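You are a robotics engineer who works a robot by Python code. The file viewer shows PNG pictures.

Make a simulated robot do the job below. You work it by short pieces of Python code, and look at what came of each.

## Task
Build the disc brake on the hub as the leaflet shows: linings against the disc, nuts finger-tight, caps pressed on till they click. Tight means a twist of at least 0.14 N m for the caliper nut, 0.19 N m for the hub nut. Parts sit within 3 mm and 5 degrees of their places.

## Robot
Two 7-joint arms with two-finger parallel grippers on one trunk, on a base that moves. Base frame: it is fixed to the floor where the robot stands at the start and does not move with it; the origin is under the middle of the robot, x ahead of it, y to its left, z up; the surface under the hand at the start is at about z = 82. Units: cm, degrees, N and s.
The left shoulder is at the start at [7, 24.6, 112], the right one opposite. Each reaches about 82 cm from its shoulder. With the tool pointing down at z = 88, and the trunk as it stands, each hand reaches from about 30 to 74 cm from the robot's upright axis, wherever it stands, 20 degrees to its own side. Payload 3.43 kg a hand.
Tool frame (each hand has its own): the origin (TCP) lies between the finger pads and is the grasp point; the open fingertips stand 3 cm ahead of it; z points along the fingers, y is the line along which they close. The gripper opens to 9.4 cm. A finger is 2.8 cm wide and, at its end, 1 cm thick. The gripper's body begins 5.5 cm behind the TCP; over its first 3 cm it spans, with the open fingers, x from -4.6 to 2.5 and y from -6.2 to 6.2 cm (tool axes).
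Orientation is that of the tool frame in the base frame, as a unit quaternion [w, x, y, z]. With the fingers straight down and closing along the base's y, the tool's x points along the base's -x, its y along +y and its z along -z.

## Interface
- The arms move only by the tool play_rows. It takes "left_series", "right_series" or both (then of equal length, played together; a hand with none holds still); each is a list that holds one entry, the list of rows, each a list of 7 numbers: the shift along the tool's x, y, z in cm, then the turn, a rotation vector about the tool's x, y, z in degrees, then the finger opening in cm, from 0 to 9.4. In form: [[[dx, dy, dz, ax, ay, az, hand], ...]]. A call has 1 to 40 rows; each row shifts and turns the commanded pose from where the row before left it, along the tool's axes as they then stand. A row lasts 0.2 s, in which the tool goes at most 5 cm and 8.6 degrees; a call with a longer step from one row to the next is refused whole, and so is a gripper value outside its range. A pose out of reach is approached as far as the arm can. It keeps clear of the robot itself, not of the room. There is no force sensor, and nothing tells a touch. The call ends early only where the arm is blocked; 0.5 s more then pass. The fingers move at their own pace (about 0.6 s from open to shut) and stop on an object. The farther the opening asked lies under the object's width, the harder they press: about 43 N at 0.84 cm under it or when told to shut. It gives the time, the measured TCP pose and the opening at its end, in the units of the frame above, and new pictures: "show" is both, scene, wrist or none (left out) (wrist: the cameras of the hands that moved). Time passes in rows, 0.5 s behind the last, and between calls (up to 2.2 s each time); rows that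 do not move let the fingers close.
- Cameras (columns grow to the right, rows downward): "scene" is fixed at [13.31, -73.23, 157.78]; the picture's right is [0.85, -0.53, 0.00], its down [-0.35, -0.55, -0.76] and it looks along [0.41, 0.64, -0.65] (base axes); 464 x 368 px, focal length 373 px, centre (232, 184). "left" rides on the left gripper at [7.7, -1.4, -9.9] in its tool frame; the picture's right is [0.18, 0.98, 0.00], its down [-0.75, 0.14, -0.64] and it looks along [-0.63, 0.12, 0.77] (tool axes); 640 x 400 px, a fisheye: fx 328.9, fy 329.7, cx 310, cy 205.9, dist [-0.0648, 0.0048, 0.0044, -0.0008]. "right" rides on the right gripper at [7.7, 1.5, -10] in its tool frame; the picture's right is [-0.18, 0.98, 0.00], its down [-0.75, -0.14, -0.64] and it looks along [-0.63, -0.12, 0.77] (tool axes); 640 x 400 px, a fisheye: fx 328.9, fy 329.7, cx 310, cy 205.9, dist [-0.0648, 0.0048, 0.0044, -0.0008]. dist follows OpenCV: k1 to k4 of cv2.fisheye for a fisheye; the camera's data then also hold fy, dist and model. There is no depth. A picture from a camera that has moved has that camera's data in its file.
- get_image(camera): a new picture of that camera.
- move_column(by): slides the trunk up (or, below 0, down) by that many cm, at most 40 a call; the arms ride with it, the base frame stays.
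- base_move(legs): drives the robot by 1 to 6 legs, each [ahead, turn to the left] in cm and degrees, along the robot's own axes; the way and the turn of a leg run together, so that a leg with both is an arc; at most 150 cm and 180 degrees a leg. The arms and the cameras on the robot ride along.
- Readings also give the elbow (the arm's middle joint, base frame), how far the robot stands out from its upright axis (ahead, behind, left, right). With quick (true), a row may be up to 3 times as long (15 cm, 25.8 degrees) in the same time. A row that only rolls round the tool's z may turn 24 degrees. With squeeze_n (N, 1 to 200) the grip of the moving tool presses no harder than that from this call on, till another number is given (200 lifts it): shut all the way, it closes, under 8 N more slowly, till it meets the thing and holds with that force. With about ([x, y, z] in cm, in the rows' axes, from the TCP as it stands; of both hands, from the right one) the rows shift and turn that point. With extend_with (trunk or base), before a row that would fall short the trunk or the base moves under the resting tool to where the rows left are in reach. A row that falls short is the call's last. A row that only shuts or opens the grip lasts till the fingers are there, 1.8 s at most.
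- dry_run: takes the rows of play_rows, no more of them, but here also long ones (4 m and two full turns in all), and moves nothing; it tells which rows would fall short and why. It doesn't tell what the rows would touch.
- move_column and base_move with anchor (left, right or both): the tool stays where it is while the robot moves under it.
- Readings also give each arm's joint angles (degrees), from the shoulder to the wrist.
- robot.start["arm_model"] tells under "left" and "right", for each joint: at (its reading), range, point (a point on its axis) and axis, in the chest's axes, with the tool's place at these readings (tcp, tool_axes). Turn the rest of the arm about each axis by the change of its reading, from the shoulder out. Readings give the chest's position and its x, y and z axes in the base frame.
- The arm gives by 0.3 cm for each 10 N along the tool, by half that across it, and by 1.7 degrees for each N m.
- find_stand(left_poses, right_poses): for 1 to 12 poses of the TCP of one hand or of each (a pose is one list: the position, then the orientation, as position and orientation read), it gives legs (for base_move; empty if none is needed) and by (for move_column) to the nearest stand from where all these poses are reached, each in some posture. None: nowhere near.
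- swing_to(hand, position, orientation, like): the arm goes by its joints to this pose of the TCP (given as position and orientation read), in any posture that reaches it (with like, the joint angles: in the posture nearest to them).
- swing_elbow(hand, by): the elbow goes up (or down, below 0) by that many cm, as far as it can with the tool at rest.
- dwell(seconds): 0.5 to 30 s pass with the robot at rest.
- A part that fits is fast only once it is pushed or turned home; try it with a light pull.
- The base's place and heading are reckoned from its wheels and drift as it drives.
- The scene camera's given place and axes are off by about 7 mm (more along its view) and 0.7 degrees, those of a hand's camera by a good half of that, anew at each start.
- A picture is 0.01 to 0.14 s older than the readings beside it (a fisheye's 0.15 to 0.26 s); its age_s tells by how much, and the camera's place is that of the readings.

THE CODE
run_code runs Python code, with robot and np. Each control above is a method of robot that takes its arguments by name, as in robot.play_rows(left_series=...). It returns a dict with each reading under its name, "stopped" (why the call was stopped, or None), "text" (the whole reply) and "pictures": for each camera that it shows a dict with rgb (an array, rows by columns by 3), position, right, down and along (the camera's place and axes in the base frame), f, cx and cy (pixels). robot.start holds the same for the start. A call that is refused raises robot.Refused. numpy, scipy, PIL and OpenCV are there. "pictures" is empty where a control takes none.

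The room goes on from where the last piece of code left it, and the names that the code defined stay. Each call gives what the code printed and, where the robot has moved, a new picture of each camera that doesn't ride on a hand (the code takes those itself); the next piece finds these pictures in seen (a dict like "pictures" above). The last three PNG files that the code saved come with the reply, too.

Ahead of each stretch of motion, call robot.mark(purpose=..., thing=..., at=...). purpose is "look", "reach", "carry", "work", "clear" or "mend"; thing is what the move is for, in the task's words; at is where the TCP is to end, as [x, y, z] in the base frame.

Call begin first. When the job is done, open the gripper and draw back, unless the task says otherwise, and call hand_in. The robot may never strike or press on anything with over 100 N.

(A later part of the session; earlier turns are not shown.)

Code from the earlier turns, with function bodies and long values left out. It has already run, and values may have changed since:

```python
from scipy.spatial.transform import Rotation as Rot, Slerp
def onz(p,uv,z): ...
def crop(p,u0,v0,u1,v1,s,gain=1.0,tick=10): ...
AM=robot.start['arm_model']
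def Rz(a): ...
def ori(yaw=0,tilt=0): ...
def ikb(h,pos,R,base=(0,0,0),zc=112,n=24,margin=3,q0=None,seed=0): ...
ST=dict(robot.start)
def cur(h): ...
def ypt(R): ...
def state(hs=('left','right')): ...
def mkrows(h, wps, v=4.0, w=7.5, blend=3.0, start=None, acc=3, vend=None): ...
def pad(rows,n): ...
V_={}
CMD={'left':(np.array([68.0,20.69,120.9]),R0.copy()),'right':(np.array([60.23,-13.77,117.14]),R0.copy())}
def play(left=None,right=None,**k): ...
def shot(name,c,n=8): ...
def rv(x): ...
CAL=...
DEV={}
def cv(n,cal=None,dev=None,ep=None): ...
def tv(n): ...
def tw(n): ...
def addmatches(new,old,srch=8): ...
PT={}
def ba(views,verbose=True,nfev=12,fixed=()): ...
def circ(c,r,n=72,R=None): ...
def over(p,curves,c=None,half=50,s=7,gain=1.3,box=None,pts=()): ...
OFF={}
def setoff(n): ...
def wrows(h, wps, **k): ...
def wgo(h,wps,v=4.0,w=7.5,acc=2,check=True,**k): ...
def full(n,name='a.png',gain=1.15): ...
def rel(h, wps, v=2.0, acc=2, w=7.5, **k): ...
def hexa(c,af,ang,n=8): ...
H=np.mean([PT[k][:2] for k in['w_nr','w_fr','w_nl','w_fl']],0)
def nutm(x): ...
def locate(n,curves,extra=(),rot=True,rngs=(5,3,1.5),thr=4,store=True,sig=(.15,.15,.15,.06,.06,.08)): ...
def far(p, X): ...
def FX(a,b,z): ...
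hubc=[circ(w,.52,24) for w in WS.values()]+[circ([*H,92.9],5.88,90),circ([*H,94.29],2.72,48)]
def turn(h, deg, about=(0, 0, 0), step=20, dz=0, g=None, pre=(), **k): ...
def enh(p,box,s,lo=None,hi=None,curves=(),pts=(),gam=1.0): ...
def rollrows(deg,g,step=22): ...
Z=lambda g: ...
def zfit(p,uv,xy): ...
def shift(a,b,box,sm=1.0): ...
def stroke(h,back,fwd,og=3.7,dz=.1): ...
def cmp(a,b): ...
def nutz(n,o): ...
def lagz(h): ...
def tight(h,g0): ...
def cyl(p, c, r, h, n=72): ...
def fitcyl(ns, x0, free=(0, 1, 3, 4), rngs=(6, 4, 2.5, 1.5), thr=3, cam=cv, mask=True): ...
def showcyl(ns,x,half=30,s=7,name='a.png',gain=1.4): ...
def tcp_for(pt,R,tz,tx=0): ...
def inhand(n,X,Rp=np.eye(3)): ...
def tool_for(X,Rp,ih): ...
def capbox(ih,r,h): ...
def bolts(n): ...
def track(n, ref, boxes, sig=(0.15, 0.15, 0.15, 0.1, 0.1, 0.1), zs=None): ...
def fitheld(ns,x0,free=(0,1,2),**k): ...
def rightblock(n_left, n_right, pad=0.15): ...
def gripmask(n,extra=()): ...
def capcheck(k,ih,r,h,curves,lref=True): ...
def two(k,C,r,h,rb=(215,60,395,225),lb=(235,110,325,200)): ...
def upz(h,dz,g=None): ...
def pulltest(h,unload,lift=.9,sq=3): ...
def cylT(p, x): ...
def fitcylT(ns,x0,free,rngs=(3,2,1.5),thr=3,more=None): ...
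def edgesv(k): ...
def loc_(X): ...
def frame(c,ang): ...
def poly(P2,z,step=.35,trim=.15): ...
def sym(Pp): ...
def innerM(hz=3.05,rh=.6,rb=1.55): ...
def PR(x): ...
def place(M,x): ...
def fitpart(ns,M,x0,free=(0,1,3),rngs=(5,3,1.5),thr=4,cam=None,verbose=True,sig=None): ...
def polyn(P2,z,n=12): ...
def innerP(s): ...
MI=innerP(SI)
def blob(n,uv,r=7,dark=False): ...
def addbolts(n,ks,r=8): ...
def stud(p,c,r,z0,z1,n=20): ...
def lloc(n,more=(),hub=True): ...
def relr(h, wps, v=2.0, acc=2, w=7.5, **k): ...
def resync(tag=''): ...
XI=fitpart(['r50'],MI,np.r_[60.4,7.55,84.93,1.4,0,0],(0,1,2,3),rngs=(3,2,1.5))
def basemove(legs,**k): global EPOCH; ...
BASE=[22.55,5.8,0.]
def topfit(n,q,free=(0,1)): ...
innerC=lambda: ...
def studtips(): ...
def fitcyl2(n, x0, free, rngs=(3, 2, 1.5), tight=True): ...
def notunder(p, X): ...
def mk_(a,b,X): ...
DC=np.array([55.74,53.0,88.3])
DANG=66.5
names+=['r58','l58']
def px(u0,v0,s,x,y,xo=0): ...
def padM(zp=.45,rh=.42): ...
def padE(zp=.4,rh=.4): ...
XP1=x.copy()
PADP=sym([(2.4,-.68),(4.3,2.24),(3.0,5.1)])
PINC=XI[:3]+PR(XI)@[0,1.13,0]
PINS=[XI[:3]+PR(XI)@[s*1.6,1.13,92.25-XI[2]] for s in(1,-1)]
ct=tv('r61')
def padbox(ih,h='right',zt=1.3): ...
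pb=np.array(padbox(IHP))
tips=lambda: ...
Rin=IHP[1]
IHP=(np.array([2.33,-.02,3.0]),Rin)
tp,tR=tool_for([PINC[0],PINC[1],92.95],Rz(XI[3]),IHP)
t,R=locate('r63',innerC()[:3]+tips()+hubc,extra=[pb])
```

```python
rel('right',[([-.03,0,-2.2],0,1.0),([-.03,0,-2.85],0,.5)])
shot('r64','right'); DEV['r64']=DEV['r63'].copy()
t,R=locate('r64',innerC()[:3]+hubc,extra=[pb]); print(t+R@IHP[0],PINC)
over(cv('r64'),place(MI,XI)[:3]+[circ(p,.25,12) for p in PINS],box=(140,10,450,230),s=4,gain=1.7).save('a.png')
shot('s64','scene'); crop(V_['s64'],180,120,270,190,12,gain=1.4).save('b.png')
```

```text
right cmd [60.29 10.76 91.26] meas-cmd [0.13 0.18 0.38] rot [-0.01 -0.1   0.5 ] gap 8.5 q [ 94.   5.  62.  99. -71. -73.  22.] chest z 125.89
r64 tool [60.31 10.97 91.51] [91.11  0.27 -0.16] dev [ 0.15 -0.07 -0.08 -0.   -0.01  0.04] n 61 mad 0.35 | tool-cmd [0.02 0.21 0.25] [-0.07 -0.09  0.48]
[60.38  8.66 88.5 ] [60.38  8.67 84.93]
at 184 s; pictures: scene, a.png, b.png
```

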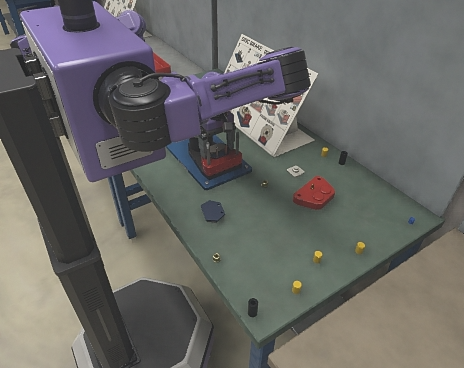

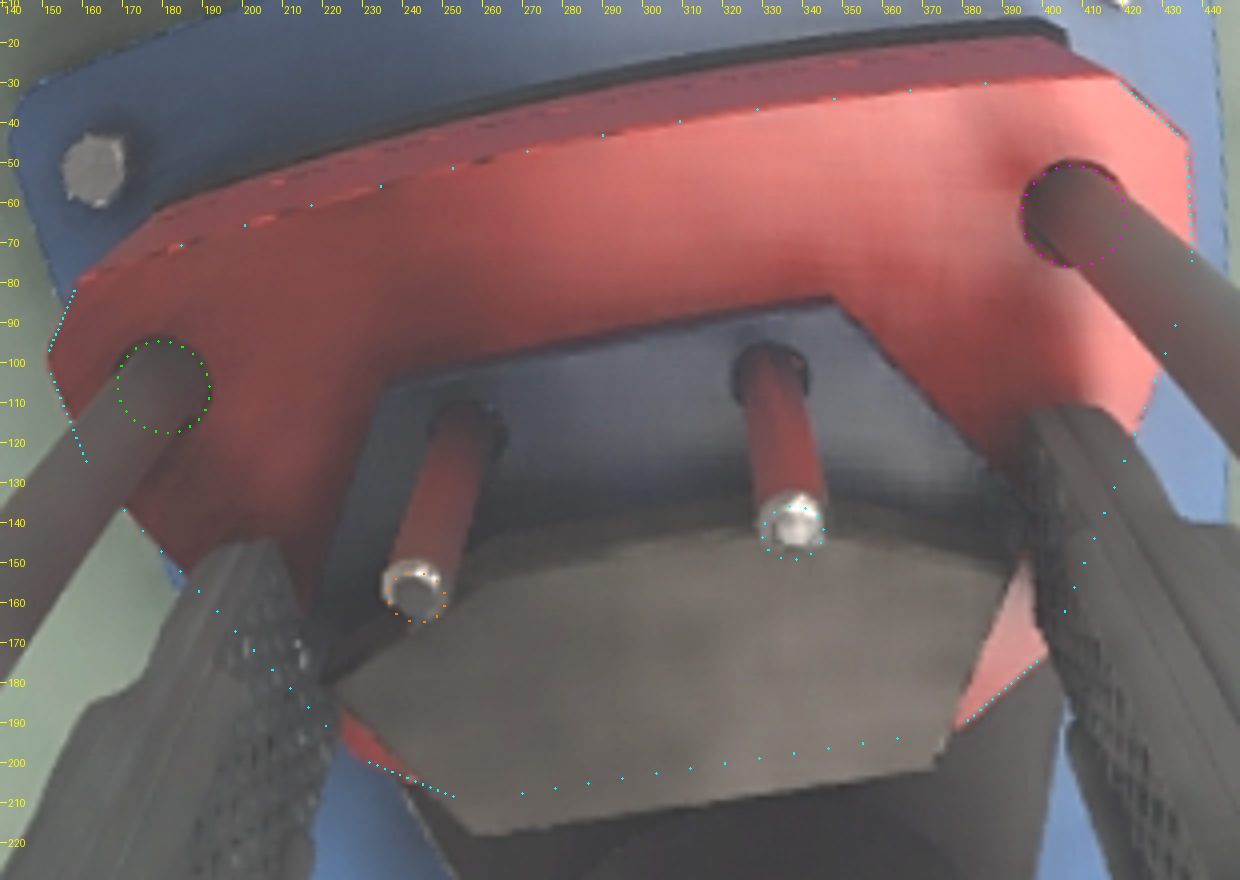

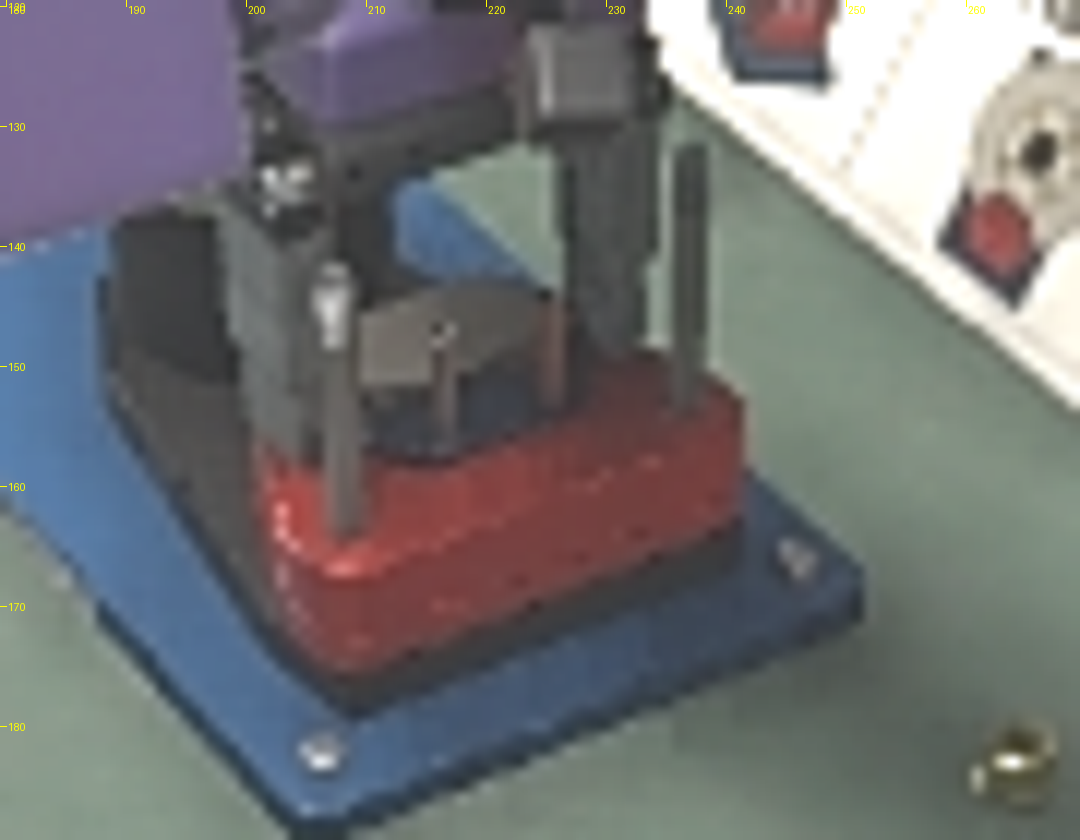

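```python
def side(az,pitch=0,roll=0):
    a=np.radians(az); z=np.array([np.cos(a),np.sin(a),0]); x=np.array([np.sin(a),-np.cos(a),0]); R=np.c_[x,np.cross(z,x),z]
    return R@rv([pitch,0,0])@rv([0,0,roll])
Hc=np.array([H[0],H[1],0]); print(H)
np.set_printoptions(linewidth=200)
for az in(25,30,35,40,50):
    R=side(az)
    for r,z in((17,96),(9.8,96),(9.8,90.4),(17,90.4)):
        p=Hc-R[:,2]*r+[0,0,z]
        err,Q=ikb('right',p,R,base=BASE,zc=126,q0=ST['right_joint angles'],n=8); i=np.argmin(err); print(az,r,z,err[i].round(2),Q[i].round())
print(AM['right']['range'])
```

```text
[60.05 21.48]
25 17 96 0.0 [  53.   -6.   42.  114. -153. -161.   89.]
25 9.8 96 0.0 [  74.  -20.   39.  109. -128. -156.  106.]
25 9.8 90.4 0.0 [  65.  -20.   33.   98. -140. -148.  102.]
25 17 90.4 0.0 [  51.  -10.   36.  103. -148. -161.   99.]
30 17 96 0.0 [  62.   -7.   37.  118. -148. -161.   96.]
30 9.8 96 0.0 [  78.  -19.   36.  112. -136. -149.  103.]
30 9.8 90.4 0.0 [  69.  -20.   30.  101. -144. -143.  101.]
30 17 90.4 0.0 [  59.  -12.   30.  107. -144. -161.  106.]
35 17 96 0.0 [  70.  -10.   32.  121. -143. -161.  104.]
35 9.8 96 0.0 [  83.  -20.   33.  115. -141. -143.  103.]
35 9.8 90.4 0.0 [  71.  -18.   29.  104. -153. -137.   98.]
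35 17 90.4 0.0 [  64.  -13.   26.  110. -149. -155.  105.]
40 17 96 0.0 [  73.   -6.   30.  124. -161. -147.   93.]
40 9.8 96 0.0 [  81.  -11.   34.  117. -161. -131.   90.]
40 9.8 90.4 0.0 [  75.  -17.   26.  106. -159. -132.   97.]
40 17 90.4 0.0 [  67.  -10.   24.  113. -161. -146.   99.]
50 17 96 0.0 [  87.  -14.   19.  127. -161. -144.  107.]
50 9.8 96 0.04 [  93.  -20.   24.  119. -161. -128.  104.]
50 9.8 90.4 1.33 [  82.  -20.   20.  109. -161. -130.  104.]
50 17 90.4 0.0 [  78.  -17.   14.  116. -160. -144.  111.]
[[-66.0, 170.0], [-23.0, 147.0], [-147.0, 147.0], [2.0, 144.0], [-164.0, 164.0], [-164.0, 164.0], [-172.0, 172.0]]
at 184 s; pictures: none, as the robot has not moved
```

```python
for k in('at','point','axis','tcp','tool_axes'): print(k,np.round(AM['right'][k],2).tolist())
lo,hi=np.array(AM['right']['range']).T
def best(h,p,R,base,zc,n=40):
    err,Q=ikb(h,p,R,base=base,zc=zc,n=n); ok=err<.05
    if not ok.any(): return None
    l,u=np.array(AM[h]['range']).T; Q=Q[ok]; m=np.minimum(Q-l,u-Q).min(1); i=np.argmax(m); return m[i].round(),Q[i].round()
for base in([23,5.8,0],[17,5.8,0],[10,5.8,0]):
  for zc in(126,116,106):
    for az in(30,40,55):
        R=side(az); print(base,zc,az,best('right',Hc-R[:,2]*9.8+[0,0,93],R,base,zc))
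```

```text
at [169.6, 41.99, 42.33, 113.33, -2.46, -108.93, 81.35]
point [[6.99, -17.7, 0.01], [6.99, -24.62, 0.01], [8.15, -30.43, 6.36], [13.27, -42.51, 22.09], [21.96, -35.99, 24.39], [37.63, -19.51, 24.28], [37.64, -19.5, 18.78]]
axis [[0.0, -1.0, 0.0], [0.98, 0.0, -0.18], [0.13, -0.67, 0.73], [-0.57, 0.55, 0.61], [0.69, 0.72, -0.01], [0.86, -0.13, -0.5], [0.0, 0.0, -1.0]]
tcp [37.66, -19.49, 5.28]
tool_axes [[-1.0, -0.0, -0.0], [-0.0, 1.0, 0.0], [0.0, 0.0, -1.0]]
[23, 5.8, 0] 126 30 (np.float64(38.0), array([ 19.,  20.,  81., 106., 126., -80.,  29.]))
[23, 5.8, 0] 126 40 (np.float64(33.0), array([ 32.,  26.,  72., 111., 128., -74.,  34.]))
[23, 5.8, 0] 126 55 (np.float64(31.0), array([ 60.,  25.,  51., 113., 131., -72.,  52.]))
[23, 5.8, 0] 116 30 (np.float64(21.0), array([ 28.,  19.,  79., 123., 143., -90.,  17.]))
[23, 5.8, 0] 116 40 (np.float64(15.0), array([ 37.,  28.,  76., 129., 143., -77.,  19.]))
[23, 5.8, 0] 116 55 (np.float64(13.0), array([ 73.,  29.,  53., 131., 146., -74.,  44.]))
[23, 5.8, 0] 106 30 (np.float64(9.0), array([ 102.,  -11.,   61.,  135., -118., -150.,   95.]))
[23, 5.8, 0] 106 40 None
[23, 5.8, 0] 106 55 None
[17, 5.8, 0] 126 30 (np.float64(39.0), array([ -0.,  17., 108., 104., 105., -49.,  17.]))
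[17, 5.8, 0] 126 40 (np.float64(37.0), array([ 30.,  27.,  83., 107., 124., -61.,  31.]))
[17, 5.8, 0] 126 55 (np.float64(37.0), array([ 61.,  28.,  58., 107., 126., -62.,  55.]))
[17, 5.8, 0] 116 30 (np.float64(24.0), array([ -8.,  13., 115., 120., 120., -44., -13.]))
[17, 5.8, 0] 116 40 (np.float64(20.0), array([ 34.,  30.,  88., 124., 142., -64.,  14.]))
[17, 5.8, 0] 116 55 (np.float64(19.0), array([ 74.,  32.,  58., 125., 142., -62.,  46.]))
[17, 5.8, 0] 106 30 (np.float64(12.0), array([ 117.,  -11.,   56.,  132., -128., -126.,   92.]))
[17, 5.8, 0] 106 40 (np.float64(8.0), array([ 129.,  -11.,   48.,  136., -143., -111.,   96.]))
[17, 5.8, 0] 106 55 (np.float64(7.0), array([ 36.,  39., 107., 137., -31.,  39., 144.]))
[10, 5.8, 0] 126 30 (np.float64(39.0), array([ 11.,  16., 108.,  98., 114., -48.,  18.]))
[10, 5.8, 0] 126 40 (np.float64(39.0), array([ 16.,  23., 108., 100., 110., -35.,  22.]))
[10, 5.8, 0] 126 55 (np.float64(46.0), array([ 50.,  31.,  77.,  98., 108., -41.,  56.]))
[10, 5.8, 0] 116 30 (np.float64(30.0), array([  5.,  13., 117., 114., 132., -45., -12.]))
[10, 5.8, 0] 116 40 (np.float64(23.0), array([ 16.,  24., 114., 117., 141., -37.,  -9.]))
[10, 5.8, 0] 116 55 (np.float64(29.0), array([ 70.,  34.,  69., 115., 134., -46.,  46.]))
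[10, 5.8, 0] 106 30 (np.float64(19.0), array([ 117.,   -4.,   52.,  125., -144., -108.,   81.]))
[10, 5.8, 0] 106 40 (np.float64(16.0), array([ 11.,  14., 126., 128., -33.,  45., 113.]))
[10, 5.8, 0] 106 55 (np.float64(18.0), array([ 39.,  36., 113., 126., -17.,  29., 141.]))
at 184 s; pictures: none, as the robot has not moved
```

```python
B3=np.array([BASE[0],BASE[1],126.0])
Rs=side(40); pw=Hc-Rs[:,2]*19+[0,0,100]
err,Q=ikb('right',pw,Rs,base=BASE,zc=126,n=80); ok=err<.05; Q=Q[ok]; Q=Q[Q[:,5]>0]; print(Q[np.argsort(Q[:,0])].round())
ps=np.array([50,1,105.]); err,Q0=ikb('right',ps,ori(55),base=BASE,zc=126,q0=ST['right_joint angles'],n=4); print(err,Q0.round())
```

```text
[[ -52.   22.  136.  133. -161.   13. -137.]
 [ -52.   22.  136.  133. -161.   13. -137.]
 [  48.   29.   50.  133. -100.  101.  156.]
 [ 163.  139.  -73.  133. -107.   44.  169.]]
[0. 0. 0. 0.] [[119.  26.  65. 138. -58. -75.  70.]
 [122.  25.  64. 138. -58. -73.  68.]
 [124.  24.  62. 138. -57. -70.  67.]
 [123.  24.  63. 138. -57. -71.  68.]]
at 184 s; pictures: none, as the robot has not moved
```

```python
p0=CMD['right'][0]+OFF['right'][0]; Rn=OFF['right'][1]@CMD['right'][1]
def test(wp,**k):
    rows=wrows('right',wp,v=14,w=24,acc=1)
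    t=robot.dry_run(right_series=[rows])['text']; return len(rows),t[:420]
for az in(30,40,50):
    Rs=side(az)
    tail=[(Hc-Rs[:,2]*17.5+[0,0,96],Rs,3),(Hc-Rs[:,2]*9.8+[0,0,96],Rs,3),(Hc-Rs[:,2]*9.8+[0,0,90.4],Rs,3),(Hc-Rs[:,2]*17.5+[0,0,90.4],Rs,3)]
    print(az,'direct',test([(p0+[0,0,9],Rn,9.4),([52,5,105],ori(70,20),9.4)]+tail))
    print(az,'via',test([(p0+[0,0,9],Rn,9.4),([54,12,105],ori(90,45),9.4),([50,16,104],ori(80,90),9.4)]+tail))
print(ori(40,90),side(40))
```

```text
30 direct (9, 'right hand would fall short: row 4, 5, 6, 7, 8, 9 (row 4: joint 4 at its end (1 is at the shoulder); short by 3.2 cm and 21.0 degrees; another posture of the arm reaches the last pose; with extend_with the robot looks for a place from which the rows are in reach)')
30 via (12, 'every row is in reach')
40 direct (9, 'right hand would fall short: row 4, 5, 6, 7, 8, 9 (row 4: joint 4 at its end (1 is at the shoulder); short by 2.7 cm and 23.0 degrees; another posture of the arm reaches the last pose; with extend_with the robot looks for a place from which the rows are in reach)')
40 via (11, 'every row is in reach')
50 direct (9, 'right hand would fall short: row 3, 4, 5, 6, 7, 8, 9 (row 3: joint 4 at its end (1 is at the shoulder); short by 0.4 cm and 1.0 degrees; another posture of the arm reaches the last pose; with extend_with the robot looks for a place from which the rows are in reach)')
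50 via (11, 'every row is in reach')
[[-0.   -0.64  0.77]
 [-0.    0.77  0.64]
 [-1.    0.   -0.  ]] [[ 0.64  0.    0.77]
 [-0.77  0.    0.64]
 [ 0.   -1.    0.  ]]
at 184 s; pictures: scene
```

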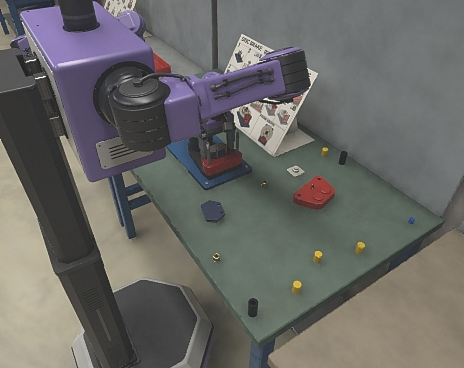

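```python
from scipy.spatial.transform import Slerp
def slerp(A,B,s): return A@Rot.from_rotvec(Rot.from_matrix(A.T@B).as_rotvec()*s).as_matrix()
def test(wp,**k):
    rows=wrows('right',wp,v=4.5,w=8,acc=1)
    t=robot.dry_run(right_series=[rows])['text'] if len(rows)<=40 else 'long'; return len(rows),t[:200]
for az in(35,40,50):
    Rs=side(az)
    tail=[(Hc-Rs[:,2]*17.5+[0,0,96],Rs,3),(Hc-Rs[:,2]*9.8+[0,0,96],Rs,3),(Hc-Rs[:,2]*9.8+[0,0,90.4],Rs,3),(Hc-Rs[:,2]*17.5+[0,0,90.4],Rs,3)]
    print(az,'A',test([(p0+[0,0,9],Rn,9.4),([58,14,104.5],slerp(Rn,Rs,.5),6),([52,14,104.5],Rs,4)]+tail))
    Rm=side(80)
    print(az,'B',test([(p0+[0,0,9],Rn,9.4),([54,16,104.5],slerp(Rn,Rm,.5),6),([49,18,104.5],Rm,4),([47,14,101],side(55),4)]+tail))
    Rm=side(65)
    print(az,'C',test([(p0+[0,0,9],Rn,9.4),([56,15,104.5],slerp(Rn,Rm,.5),6),([49,16,104],Rm,4)]+tail))
```

```text
35 A (22, "right hand would fall short: row 12, 13, 14, 15, 16, 17, 21, 22 (row 12: the arm would meet the robot's body; short by 0.9 cm and 7.0 degrees; another posture of the arm reaches the last pose; with ex")
35 B (28, 'every row is in reach')
35 C (25, "right hand would fall short: row 15, 16 (row 15: the arm would meet the robot's body; short by 0.6 cm and 4.0 degrees; another posture of the arm reaches the last pose; with extend_with the robot look")
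40 A (23, "right hand would fall short: row 13, 14, 15, 16, 17, 18, 23 (row 13: the arm would meet the robot's body; short by 0.8 cm and 7.0 degrees; another posture of the arm reaches the last pose; with extend")
40 B (27, 'every row is in reach')
40 C (25, "right hand would fall short: row 16 (row 16: the arm would meet the robot's body; short by 1.0 cm and 8.0 degrees; another posture of the arm reaches the last pose; with extend_with the robot looks fo")
50 A (23, 'every row is in reach')
50 B (27, 'every row is in reach')
50 C (24, "right hand would fall short: row 15, 16 (row 15: the arm would meet the robot's body; short by 0.4 cm and 3.0 degrees; another posture of the arm reaches the last pose; with extend_with the robot look")
at 184 s; pictures: scene
```

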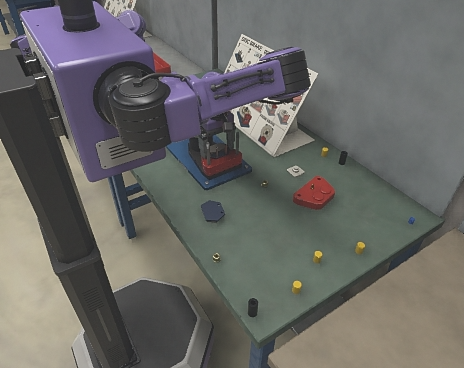

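```python
robot.mark(purpose='clear',thing='inner pad',at=[60.3,11,104.5])
rows=[[0,0,0,0,0,0,9.4]]
rows+=mkrows('right',[(CMD['right'][0]+[0,0,3],None,9.4,2),(CMD['right'][0]+[0,0,13],None,9.4,4)],start=CMD['right'],acc=2)
for r_ in rows: r_[6]=9.4
play(right=rows)
shot('r65','right'); DEV['r65']=DEV['r61'].copy()
t,R=locate('r65',innerC()[:3]+tips()+hubc)
XP=fitpart(['r65'],padE(),np.r_[PINC[:2],88.5,XI[3],0,0],free=(0,1,2,3))
over(cv('r65'),place(padE()+[polyn(PADP,.4)],XP)+innerC()[:1],box=(190,0,400,140),s=6,gain=1.5).save('a.png')
```

```text
right cmd [ 60.29  10.76 104.26] meas-cmd [ 0.28  0.11 -0.15] rot [-0.01 -0.1   0.5 ] gap 9.41 q [106.  10.  71. 106. -54. -84.  24.] chest z 126.22
r65 tool [ 60.42  10.95 103.88] [91.18  0.24 -0.12] dev [ 0.18 -0.01 -0.19  0.01  0.02  0.06] n 235 mad 0.44 | tool-cmd [ 0.12  0.19 -0.38] [-0.1  -0.06  0.54]
part [60.36  8.5  89.55  2.59  0.    0.  ] n 65 mad 0.36
at 187 s; pictures: scene, a.png
```

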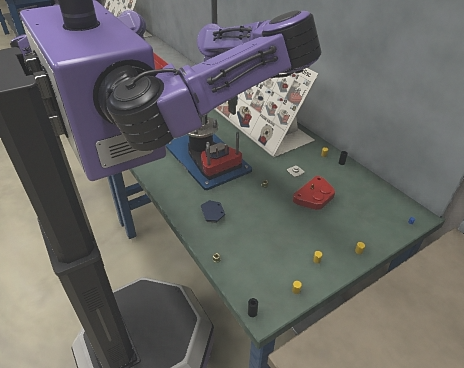

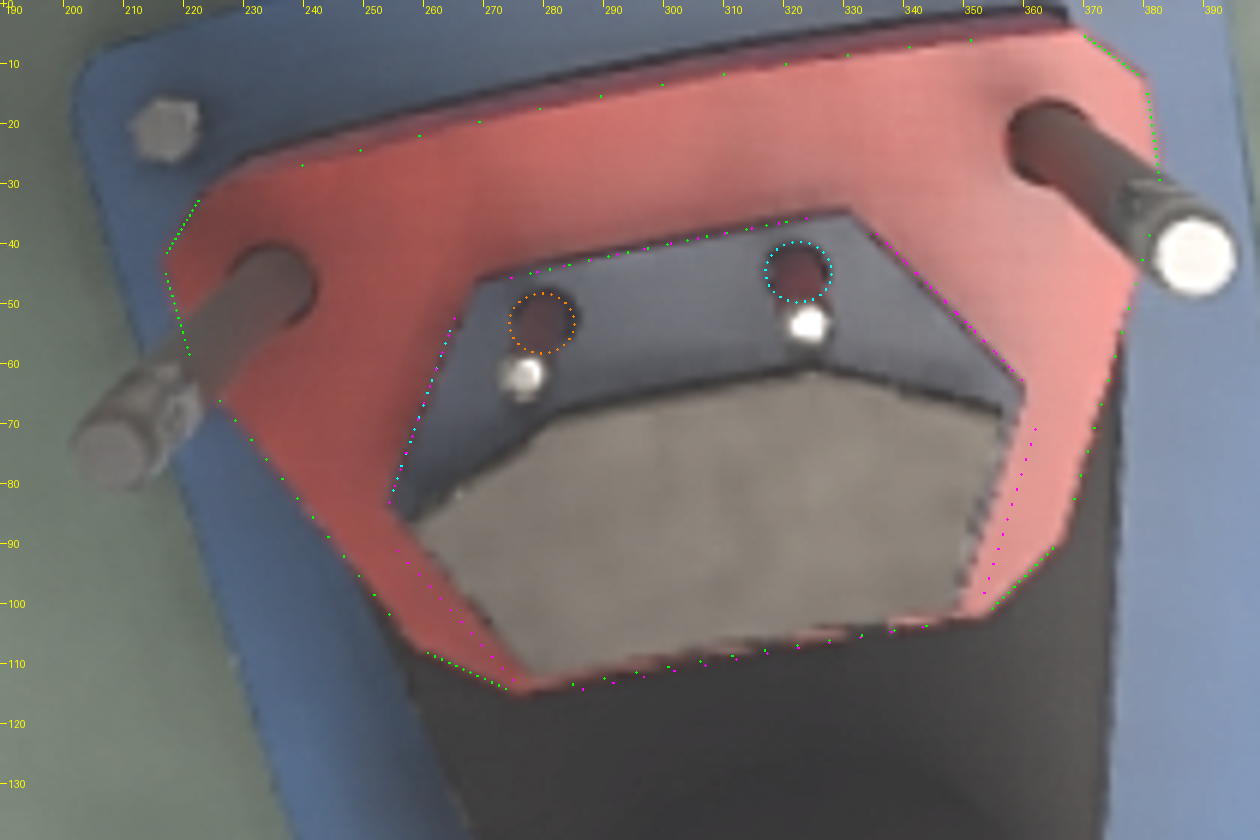

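```python
LIN=sym([(1.63,1.34),(3.92,2.36),(2.86,4.91)])
ML_=[polyn(LIN,1.2,12)]+padE()[3:]
for n in('r60','r64','r65'):
    x0=XP1 if n=='r60' else np.r_[PINC[:2],88.5,XI[3],0,0]
    xx=fitpart([n],ML_,x0,free=(0,1,2,3),rngs=(3,2,1.5))
XP=fitpart(['r64','r65'],ML_,np.r_[PINC[:2],88.5,XI[3],0,0],free=(0,1,2,3),rngs=(3,2,1.5))
over(cv('r65'),place(ML_,XP),box=(190,0,400,140),s=6,gain=1.5).save('a.png')
```

```text
part [ 79.85 -34.34  82.   -79.25   0.     0.  ] n 76 mad 0.4
part [60.39  8.75 88.41  1.69  0.    0.  ] n 63 mad 0.33
part [60.36  8.6  88.6   2.16  0.    0.  ] n 89 mad 0.52
part [60.38  8.66 88.5   1.48  0.    0.  ] n 136 mad 0.41
at 187 s; pictures: a.png
```

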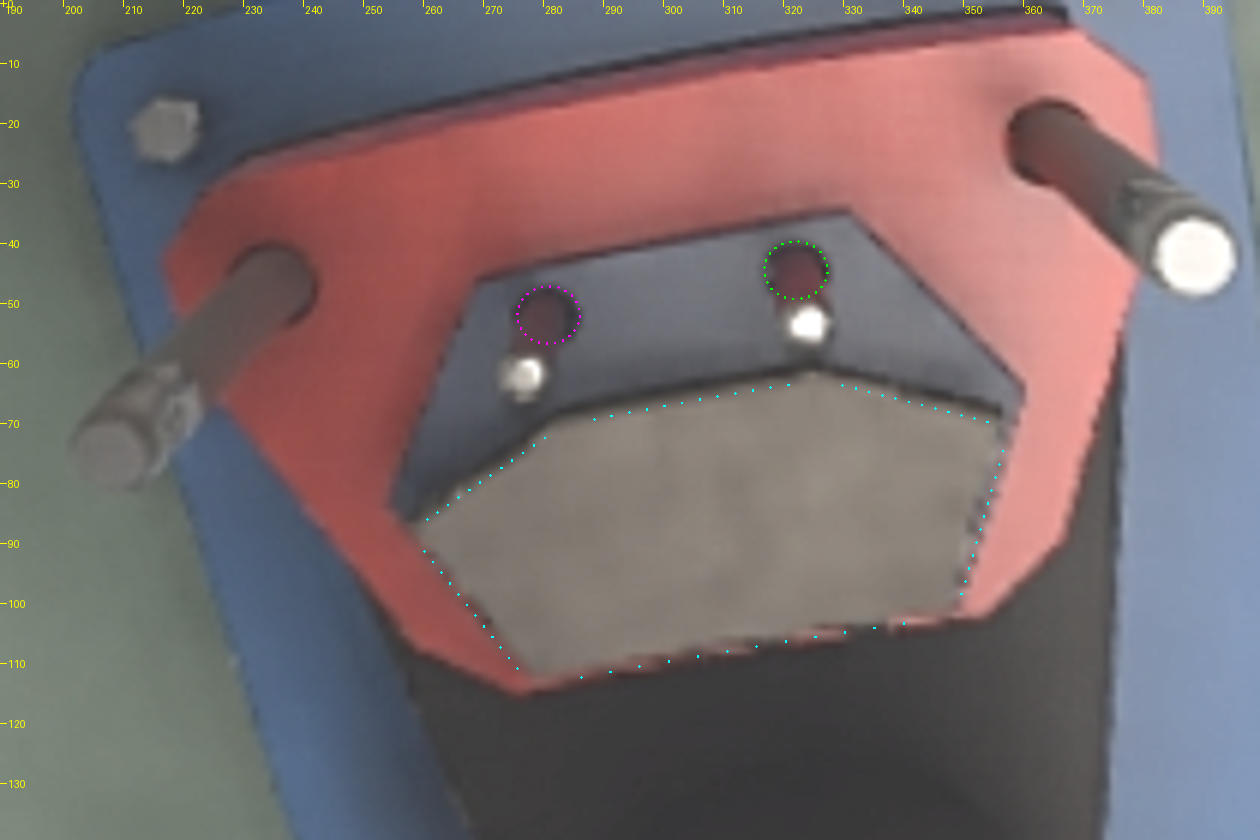

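```python
robot.mark(purpose='reach',thing='brake disc',at=[54.2,57.3,89.3])
r=basemove([[-9,0]],anchor='left')
state()
print(cur('left')[0]-CMD['left'][0])
shot('l66','left'); shot('r66','right'); full('l66','a.png'); full('r66','b.png')
```

```text
None [14.03, 5.61, 0.0] [13.94, 5.96, 126.14]
right meas-cmd [ 0.07  0.23 -0.12] [-0.1  -0.02  0.66]
left [54.1  57.44 96.95] yaw,tilt,roll [20.04 -0.    0.  ] gap 5.8 q [152.1, 102.3, 19.7, 102.0, -71.3, -101.0, 58.9] elb [20.57, 58.94, 120.33]
right [ 51.36  10.99 104.14] yaw,tilt,roll [91.3   0.24 -0.08] gap 9.41 q [106.6, 9.9, 71.3, 105.6, -53.6, -83.9, 24.1] elb [49.17, -21.02, 133.55]
base [14.03, 5.61, 0.0] chest [13.94, 5.96, 126.14] t 189.7 stopped None
[-0.2   0.14 -0.05]
at 190 s; pictures: scene, a.png, b.png
```

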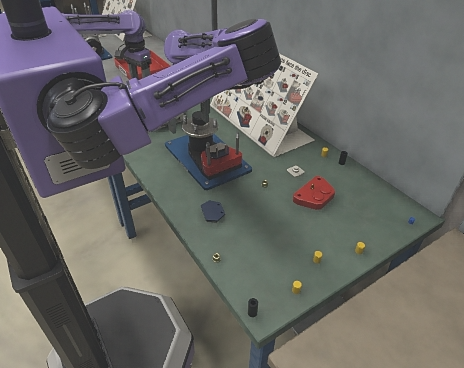

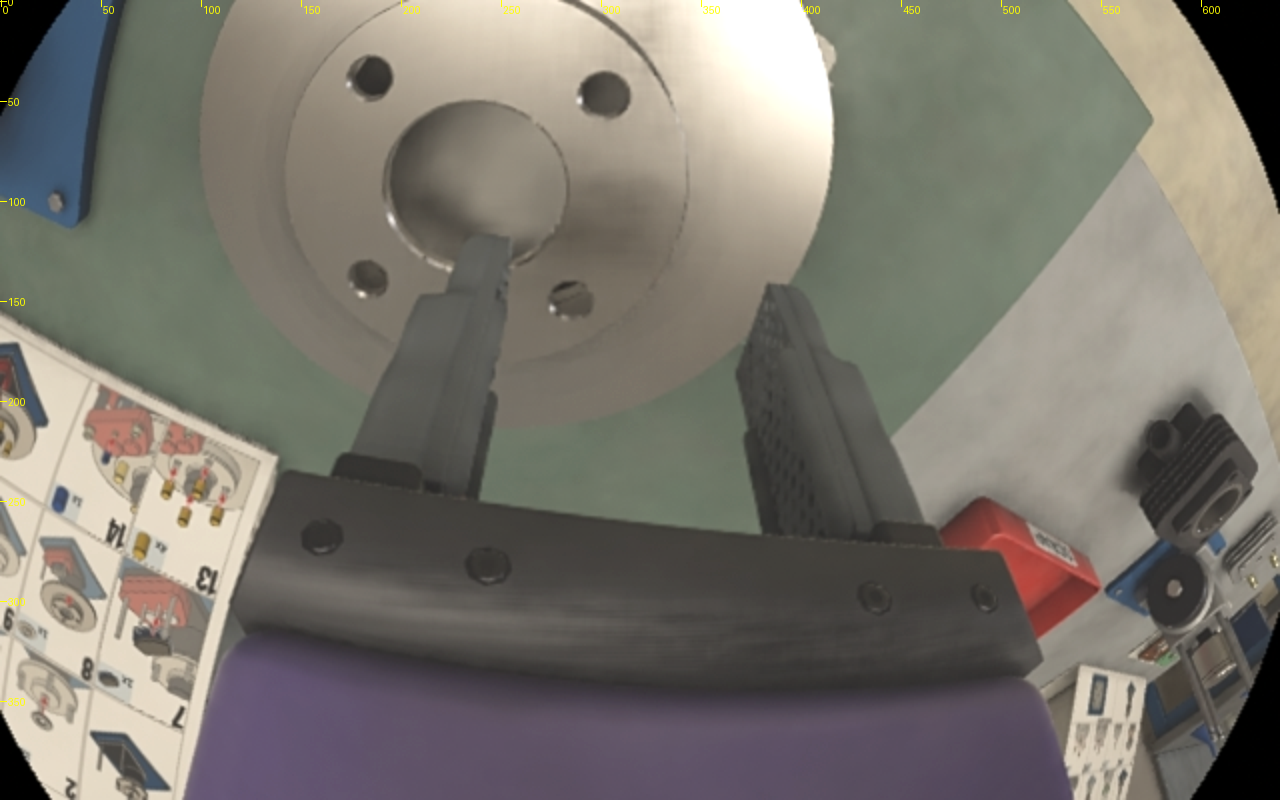

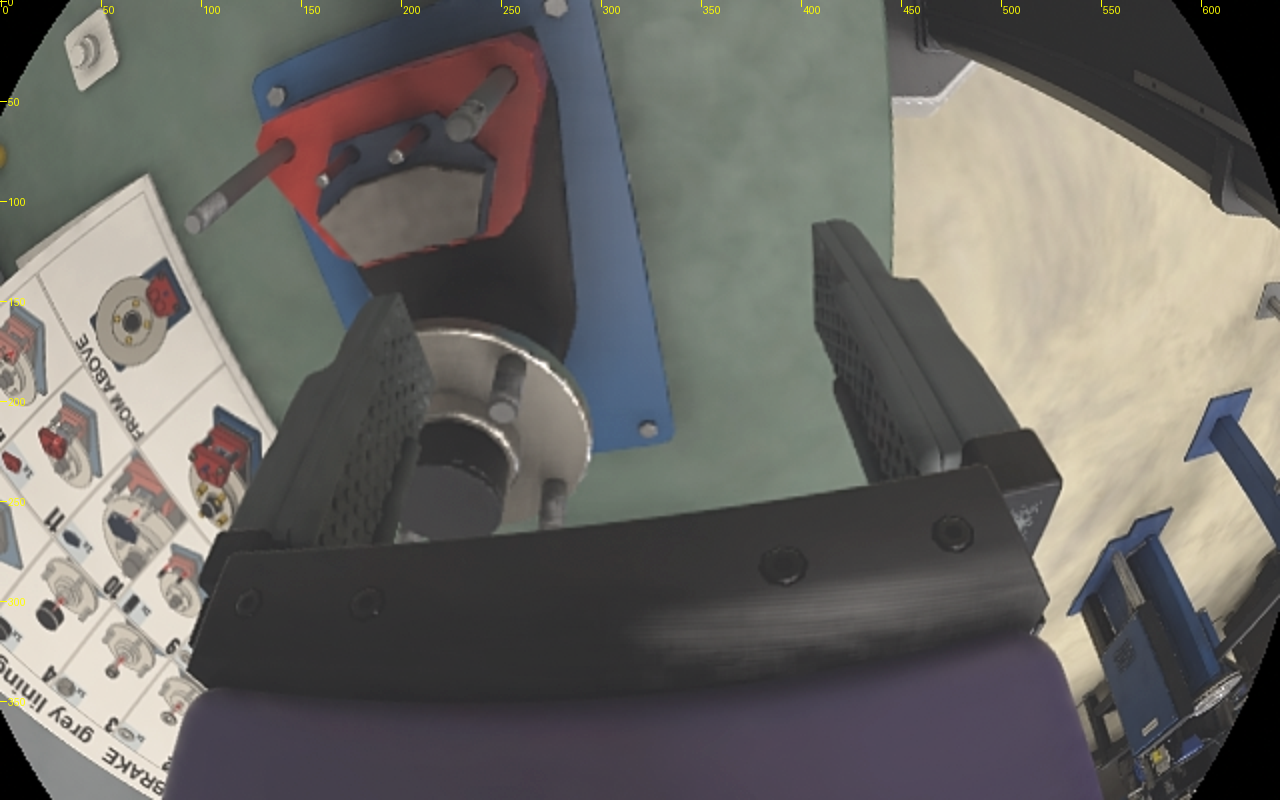

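```python
addmatches(['r66','l66'],names)
addbolts('r66',['b_fr','b_nr','b_nl']); addbolts('l66',['b_fl'])
names+=['r66','l66']; _=ba(names,False); print(CAL['ep'],DEV['r66'],DEV['l66'])
setoff('r66'); setoff('l66')
print(DC,DANG)
def discM(rh=.775,rb=2.9,rhat=6.6,zr=-2.65,R=12,pc=5.0):
    return [circ([0,0,0],rb,48),circ([0,0,0],rhat,72),circ([0,0,zr],R,120)]+[circ([pc*np.cos(a),pc*np.sin(a),0],rh,24) for a in np.radians([0,90,180,270])]
XD=fitpart(['l58','l66'],discM(),np.r_[DC,DANG,0,0],free=(0,1,2,3))
over(cv('l66'),place(discM(),XD),box=(95,0,425,220),s=4,gain=1.2).save('a.png')
```

```text
b_fr [135.45  48.69] [137.47  47.95]
Traceback (most recent call last):
  File "code122", line 3, in <module>
    addbolts('r66',['b_fr','b_nr','b_nl']); addbolts('l66',['b_fl'])
    ~~~~~~~~^^^^^^^^^^^^^^^^^^^^^^^^^^^^^^
  File "code76", line 9, in addbolts
    uv=proj(cv(n),PT[k]); b=blob(n,uv,r); b=blob(n,b,r); OBS[k][n]=(*b,.35); print(k,uv,np.array(b))
                            ~~~~^^^^^^^^
  File "code76", line 5, in blob
    t=(np.percentile(w,20)+np.percentile(w,97))/2; w=np.clip((w-t)/8+.5,0,1); yy,xx=np.mgrid[-r:r+1,-r:r+1]; w*=np.hypot(xx,yy)<=r
       ~~~~~~~~~~~~~^^^^^^
IndexError: index -1 is out of bounds for axis 0 with size 0
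at 190 s; pictures: none, as the robot has not moved
```

```python
addbolts('r66',['b_nl']); addbolts('l66',['b_fl'])
names+=['r66','l66']; _=ba(names,False); print(CAL['ep'],DEV['r66'],DEV['l66'])
setoff('r66'); setoff('l66')
print(DC,DANG)
def discM(rh=.775,rb=2.9,rhat=6.6,zr=-2.65,R=12,pc=5.0):
    return [circ([0,0,0],rb,48),circ([0,0,0],rhat,72),circ([0,0,zr],R,120)]+[circ([pc*np.cos(a),pc*np.sin(a),0],rh,24) for a in np.radians([0,90,180,270])]
XD=fitpart(['l58','l66'],discM(),np.r_[DC,DANG,0,0],free=(0,1,2,3))
over(cv('l66'),place(discM(),XD),box=(95,0,425,220),s=4,gain=1.2).save('a.png')
```

```text
b_nl [321.11 214.31] [324.07 215.04]
b_fl [ 27.68 104.09] [ 27.07 101.06]
{0: array([0.06, 0.09, 0.02]), 1: array([0., 0., 0.]), 2: array([0.16, 0.06, 0.08]), 3: array([-0.29,  0.02, -0.06]), 4: array([0.08, 0.11, 0.03])} [-0.03 -0.06 -0.16 -0.05 -0.07 -0.02] [ 0.03  0.06  0.   -0.04  0.08  0.04]
r66 tool [ 51.4   11.06 103.95] [91.28  0.19 -0.16] off [ 0.11  0.29 -0.32] [-0.15 -0.09  0.64]
l66 tool [54.2  57.59 96.94] [20.1  -0.1  -0.02] off [-0.1   0.29 -0.06] [-0.05  0.09  0.1 ]
[55.74 53.   88.3 ] 66.5
part [55.71 52.98 88.39 66.56  0.    0.  ] n 338 mad 0.37
at 190 s; pictures: a.png
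```

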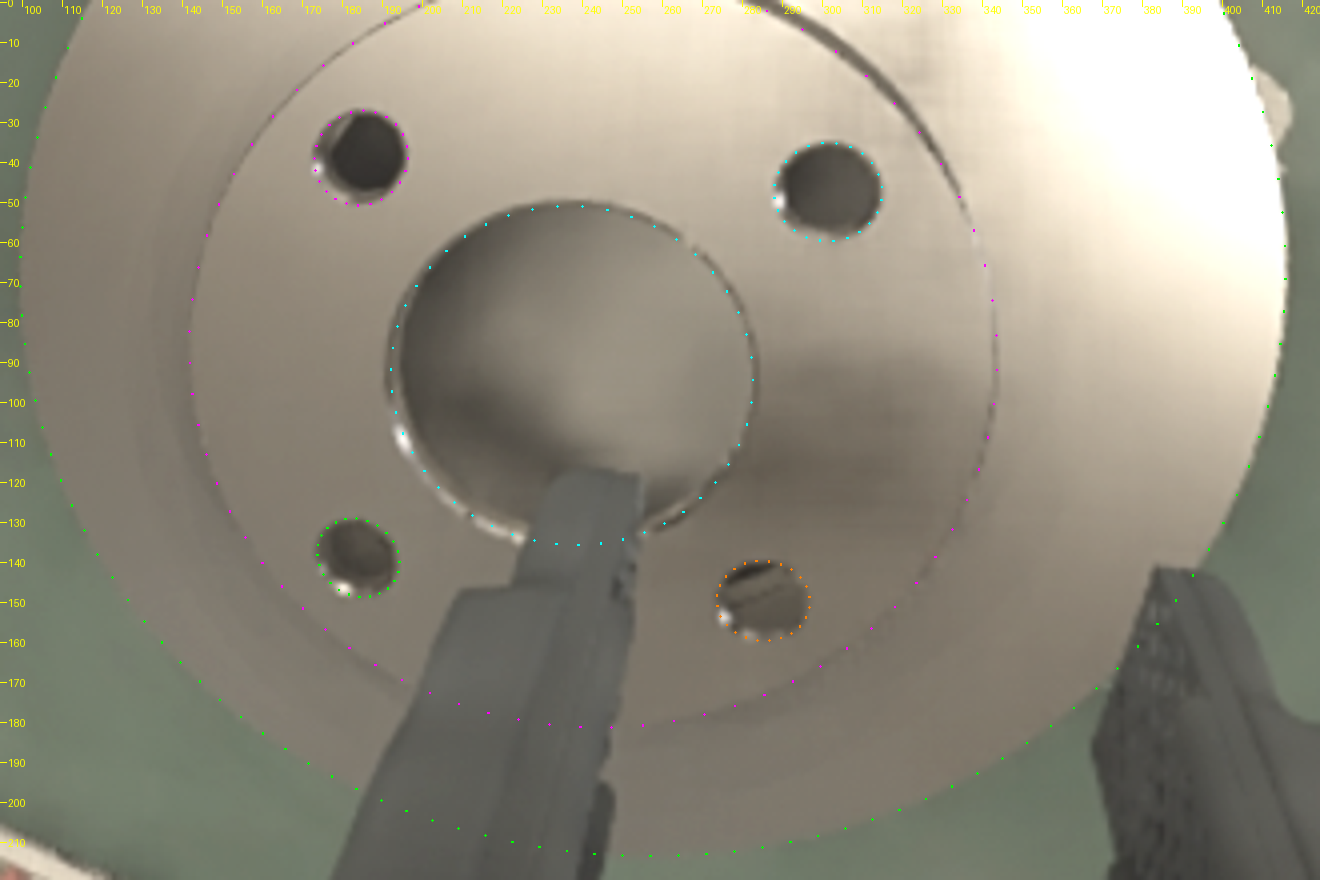

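```python
YL=XD[3]-46.5
GD=XD[:3]+Rz(YL)@[0,4.54,0]+[0,0,3-2.3]; print(GD,YL)
AZ=40; Rs=side(AZ)
p0=CMD['right'][0]+OFF['right'][0]; Rn=OFF['right'][1]@CMD['right'][1]
PW=Hc-Rs[:,2]*18+[0,0,96.4]
tail=[(Hc-Rs[:,2]*9.8+[0,0,96.4],Rs,3),(Hc-Rs[:,2]*9.8+[0,0,90.4],Rs,3),(Hc-Rs[:,2]*17.5+[0,0,90.4],Rs,3)]
A=[([50,12,103.5],slerp(Rn,Rs,.6),6.5),(PW+[1,1,3],Rs,4.2),(PW,Rs,4.0,2)]
print(test(A+tail))
rr=wrows('right',A,v=4,w=7.5,acc=2); print(len(rr))
lr=wrows('left',[(GD+[0,0,3.5],ori(YL),5.8,1.5),(GD,ori(YL),5.8,1.0)],acc=2); print(len(lr))
```

```text
[54.16 57.24 89.09] 20.06326002344035
(20, 'every row is in reach')
17
9
at 190 s; pictures: scene
```

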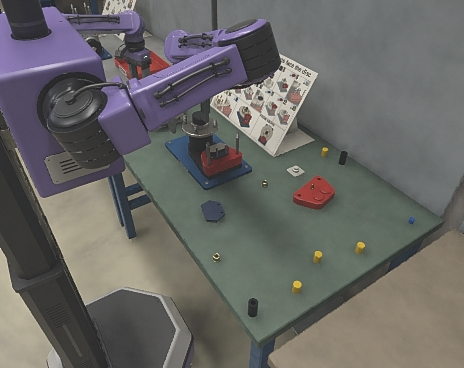

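```python
lr=wrows('left',[(GD+[0,0,3.5],ori(YL),5.8,.7),(GD,ori(YL),5.8,.5)],acc=2); print(len(lr))
n=max(len(lr),len(rr)); lr=pad(lr,n); rr=pad(rr,n)
t=robot.dry_run(left_series=[lr],right_series=[rr])['text']; print(t)
if 'every row is in reach' in t:
    play(left=lr,right=rr)
    shot('l67','left'); shot('r67','right'); full('l67','a.png'); full('r67','b.png'); state()
```

```text
16
every row is in reach
left cmd [54.26 56.95 89.16] meas-cmd [-0.14 -0.06 -0.05] rot [-0.05  0.09  0.07] gap 5.8 q [135.  80.  10.  97. -69. -63.  47.] chest z 125.89
right cmd [46.15  9.62 96.72] meas-cmd [ 0.22  0.13 -0.09] rot [ 0.18 -0.16  0.7 ] gap 4.0 q [  90.   -9.   26.  123. -159. -135.  102.] chest z 125.89
left [54.12 56.89 89.11] yaw,tilt,roll [20.04 -0.    0.  ] gap 5.8 q [134.6, 79.9, 10.2, 96.6, -69.0, -63.2, 47.4] elb [27.04, 59.12, 127.6]
right [46.37  9.75 96.63] yaw,tilt,roll [130.06   0.21 -90.26] gap 4.0 q [89.9, -8.9, 26.4, 123.1, -158.6, -134.9, 101.7] elb [49.21, -13.07, 123.2]
base [14.04, 5.61, 0.0] chest [13.97, 5.98, 125.89] t 193.6 stopped None
at 194 s; pictures: scene, a.png, b.png
```

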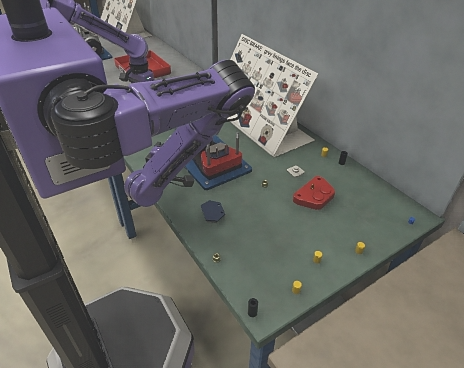

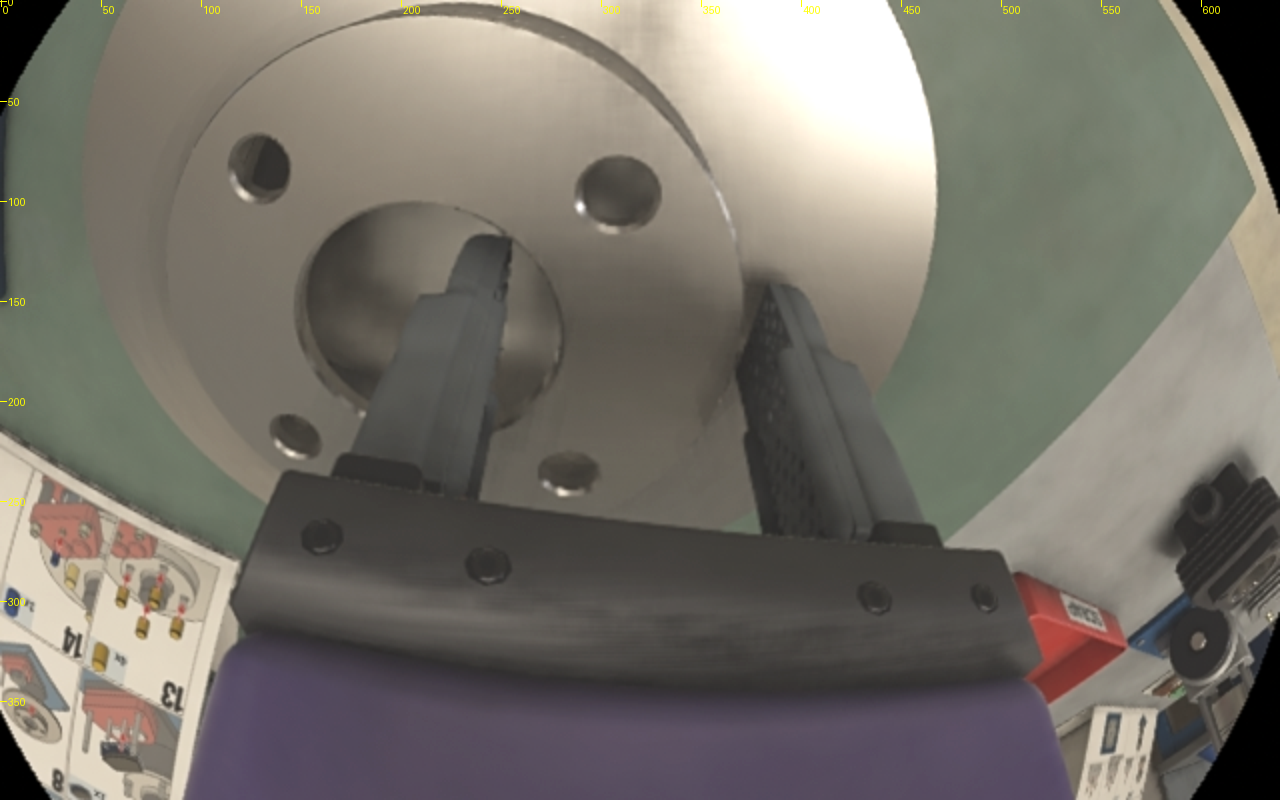

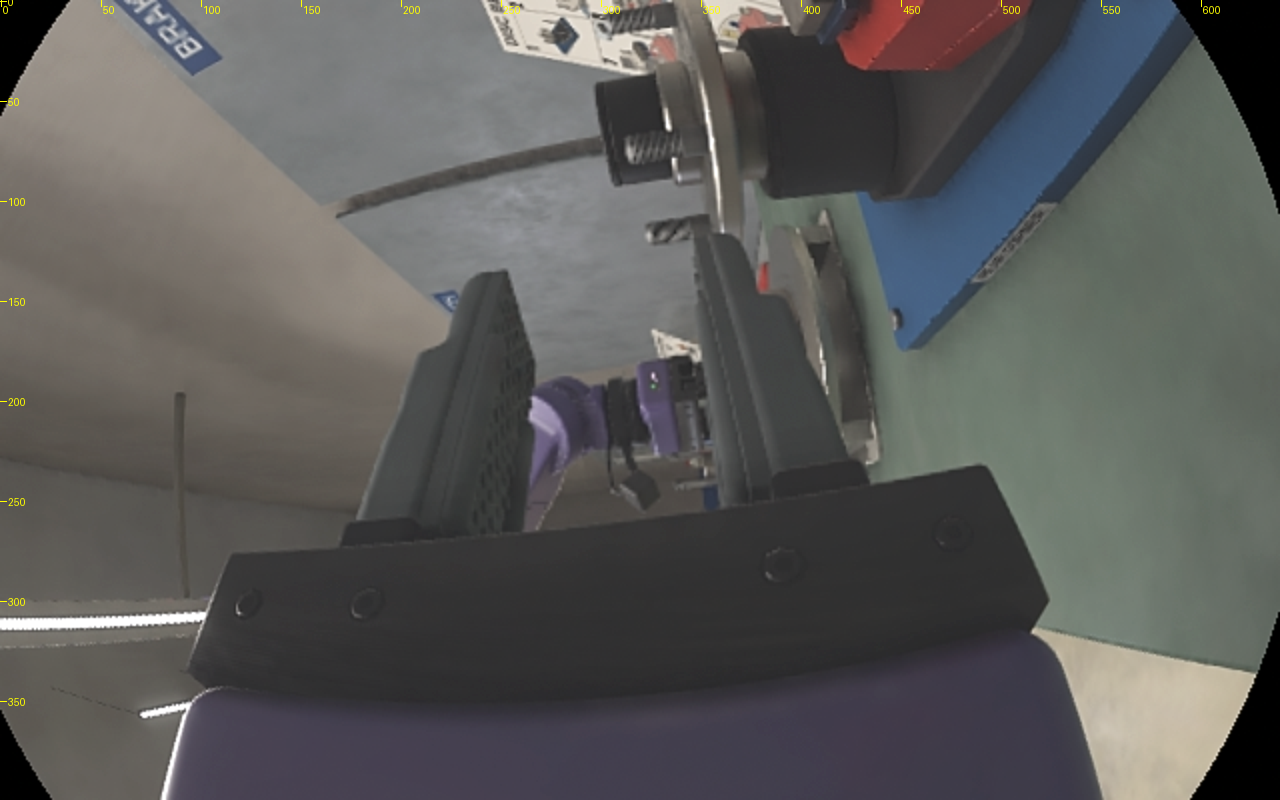

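```python
DEV['l67']=DEV['l66'].copy()
x=fitpart(['l67'],discM(),XD,free=(0,1,2,3)); ih=inhand('l67',x[:3],PR(x)); print(ih[0],x[3]-ypt(tw('l67')[1])[0])
for pit in(0,4,8):
  for sgn in (1,):
    Rp=side(AZ,pit*sgn); 
    print(pit,Rp[:,2],test([(Hc-Rs[:,2]*9.8+[0,0,96.4],Rs,3),(Hc-Rs[:,2]*9.8+[0,0,97],Rp,3),(Hc-Rs[:,2]*9.8+[0,0,90.4],Rp,3),(Hc-Rs[:,2]*9.8+[0,0,90.4],Rs,3),(Hc-Rs[:,2]*17.5+[0,0,90.4],Rs,3)]))
for daz,rl in((3,0),(-3,0),(0,4),(0,-4)):
    Rp=side(AZ+daz,4,rl)
    print(daz,rl,test([(Hc-Rs[:,2]*9.8+[0,0,96.4],Rs,3),(Hc-Rs[:,2]*9.8+[0,0,97],Rp,3),(Hc-Rs[:,2]*9.8+[0,0,90.4],Rp,3)]))
for r_,z in((9.8,96.4),(9.8,90.4)):
    err,Q=ikb('right',Hc-Rs[:,2]*r_+[0,0,z],side(AZ,4),base=BASE,zc=126,q0=ST['right_joint angles'],n=4); print(err,Q.round())
```

```text
part [55.8  52.9  88.4  66.52  0.    0.  ] n 130 mad 0.43
[ 0.   -4.47  0.73] 46.41809397739446
0 [0.77 0.64 0.  ] (7, 'every row is in reach')
4 [0.76 0.64 0.07] (7, 'every row is in reach')
8 [0.76 0.64 0.14] (8, 'every row is in reach')
3 0 (5, 'every row is in reach')
-3 0 (5, 'every row is in reach')
0 4 (5, 'every row is in reach')
0 -4 (5, 'every row is in reach')
[0. 0. 0. 0.] [[  93.  -18.   27.  108. -158. -123.  103.]
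 [  94.  -20.   26.  108. -155. -124.  106.]
 [  93.  -17.   27.  108. -159. -122.  102.]
 [  93.  -18.   27.  108. -158. -123.  103.]]
[0.04 0.04 0.04 0.04] [[  82.  -20.   21.   96. -161. -122.  105.]
 [  82.  -20.   21.   96. -161. -122.  105.]
 [  82.  -20.   21.   96. -161. -122.  105.]
 [  82.  -20.   21.   96. -161. -122.  105.]]
at 194 s; pictures: scene
```

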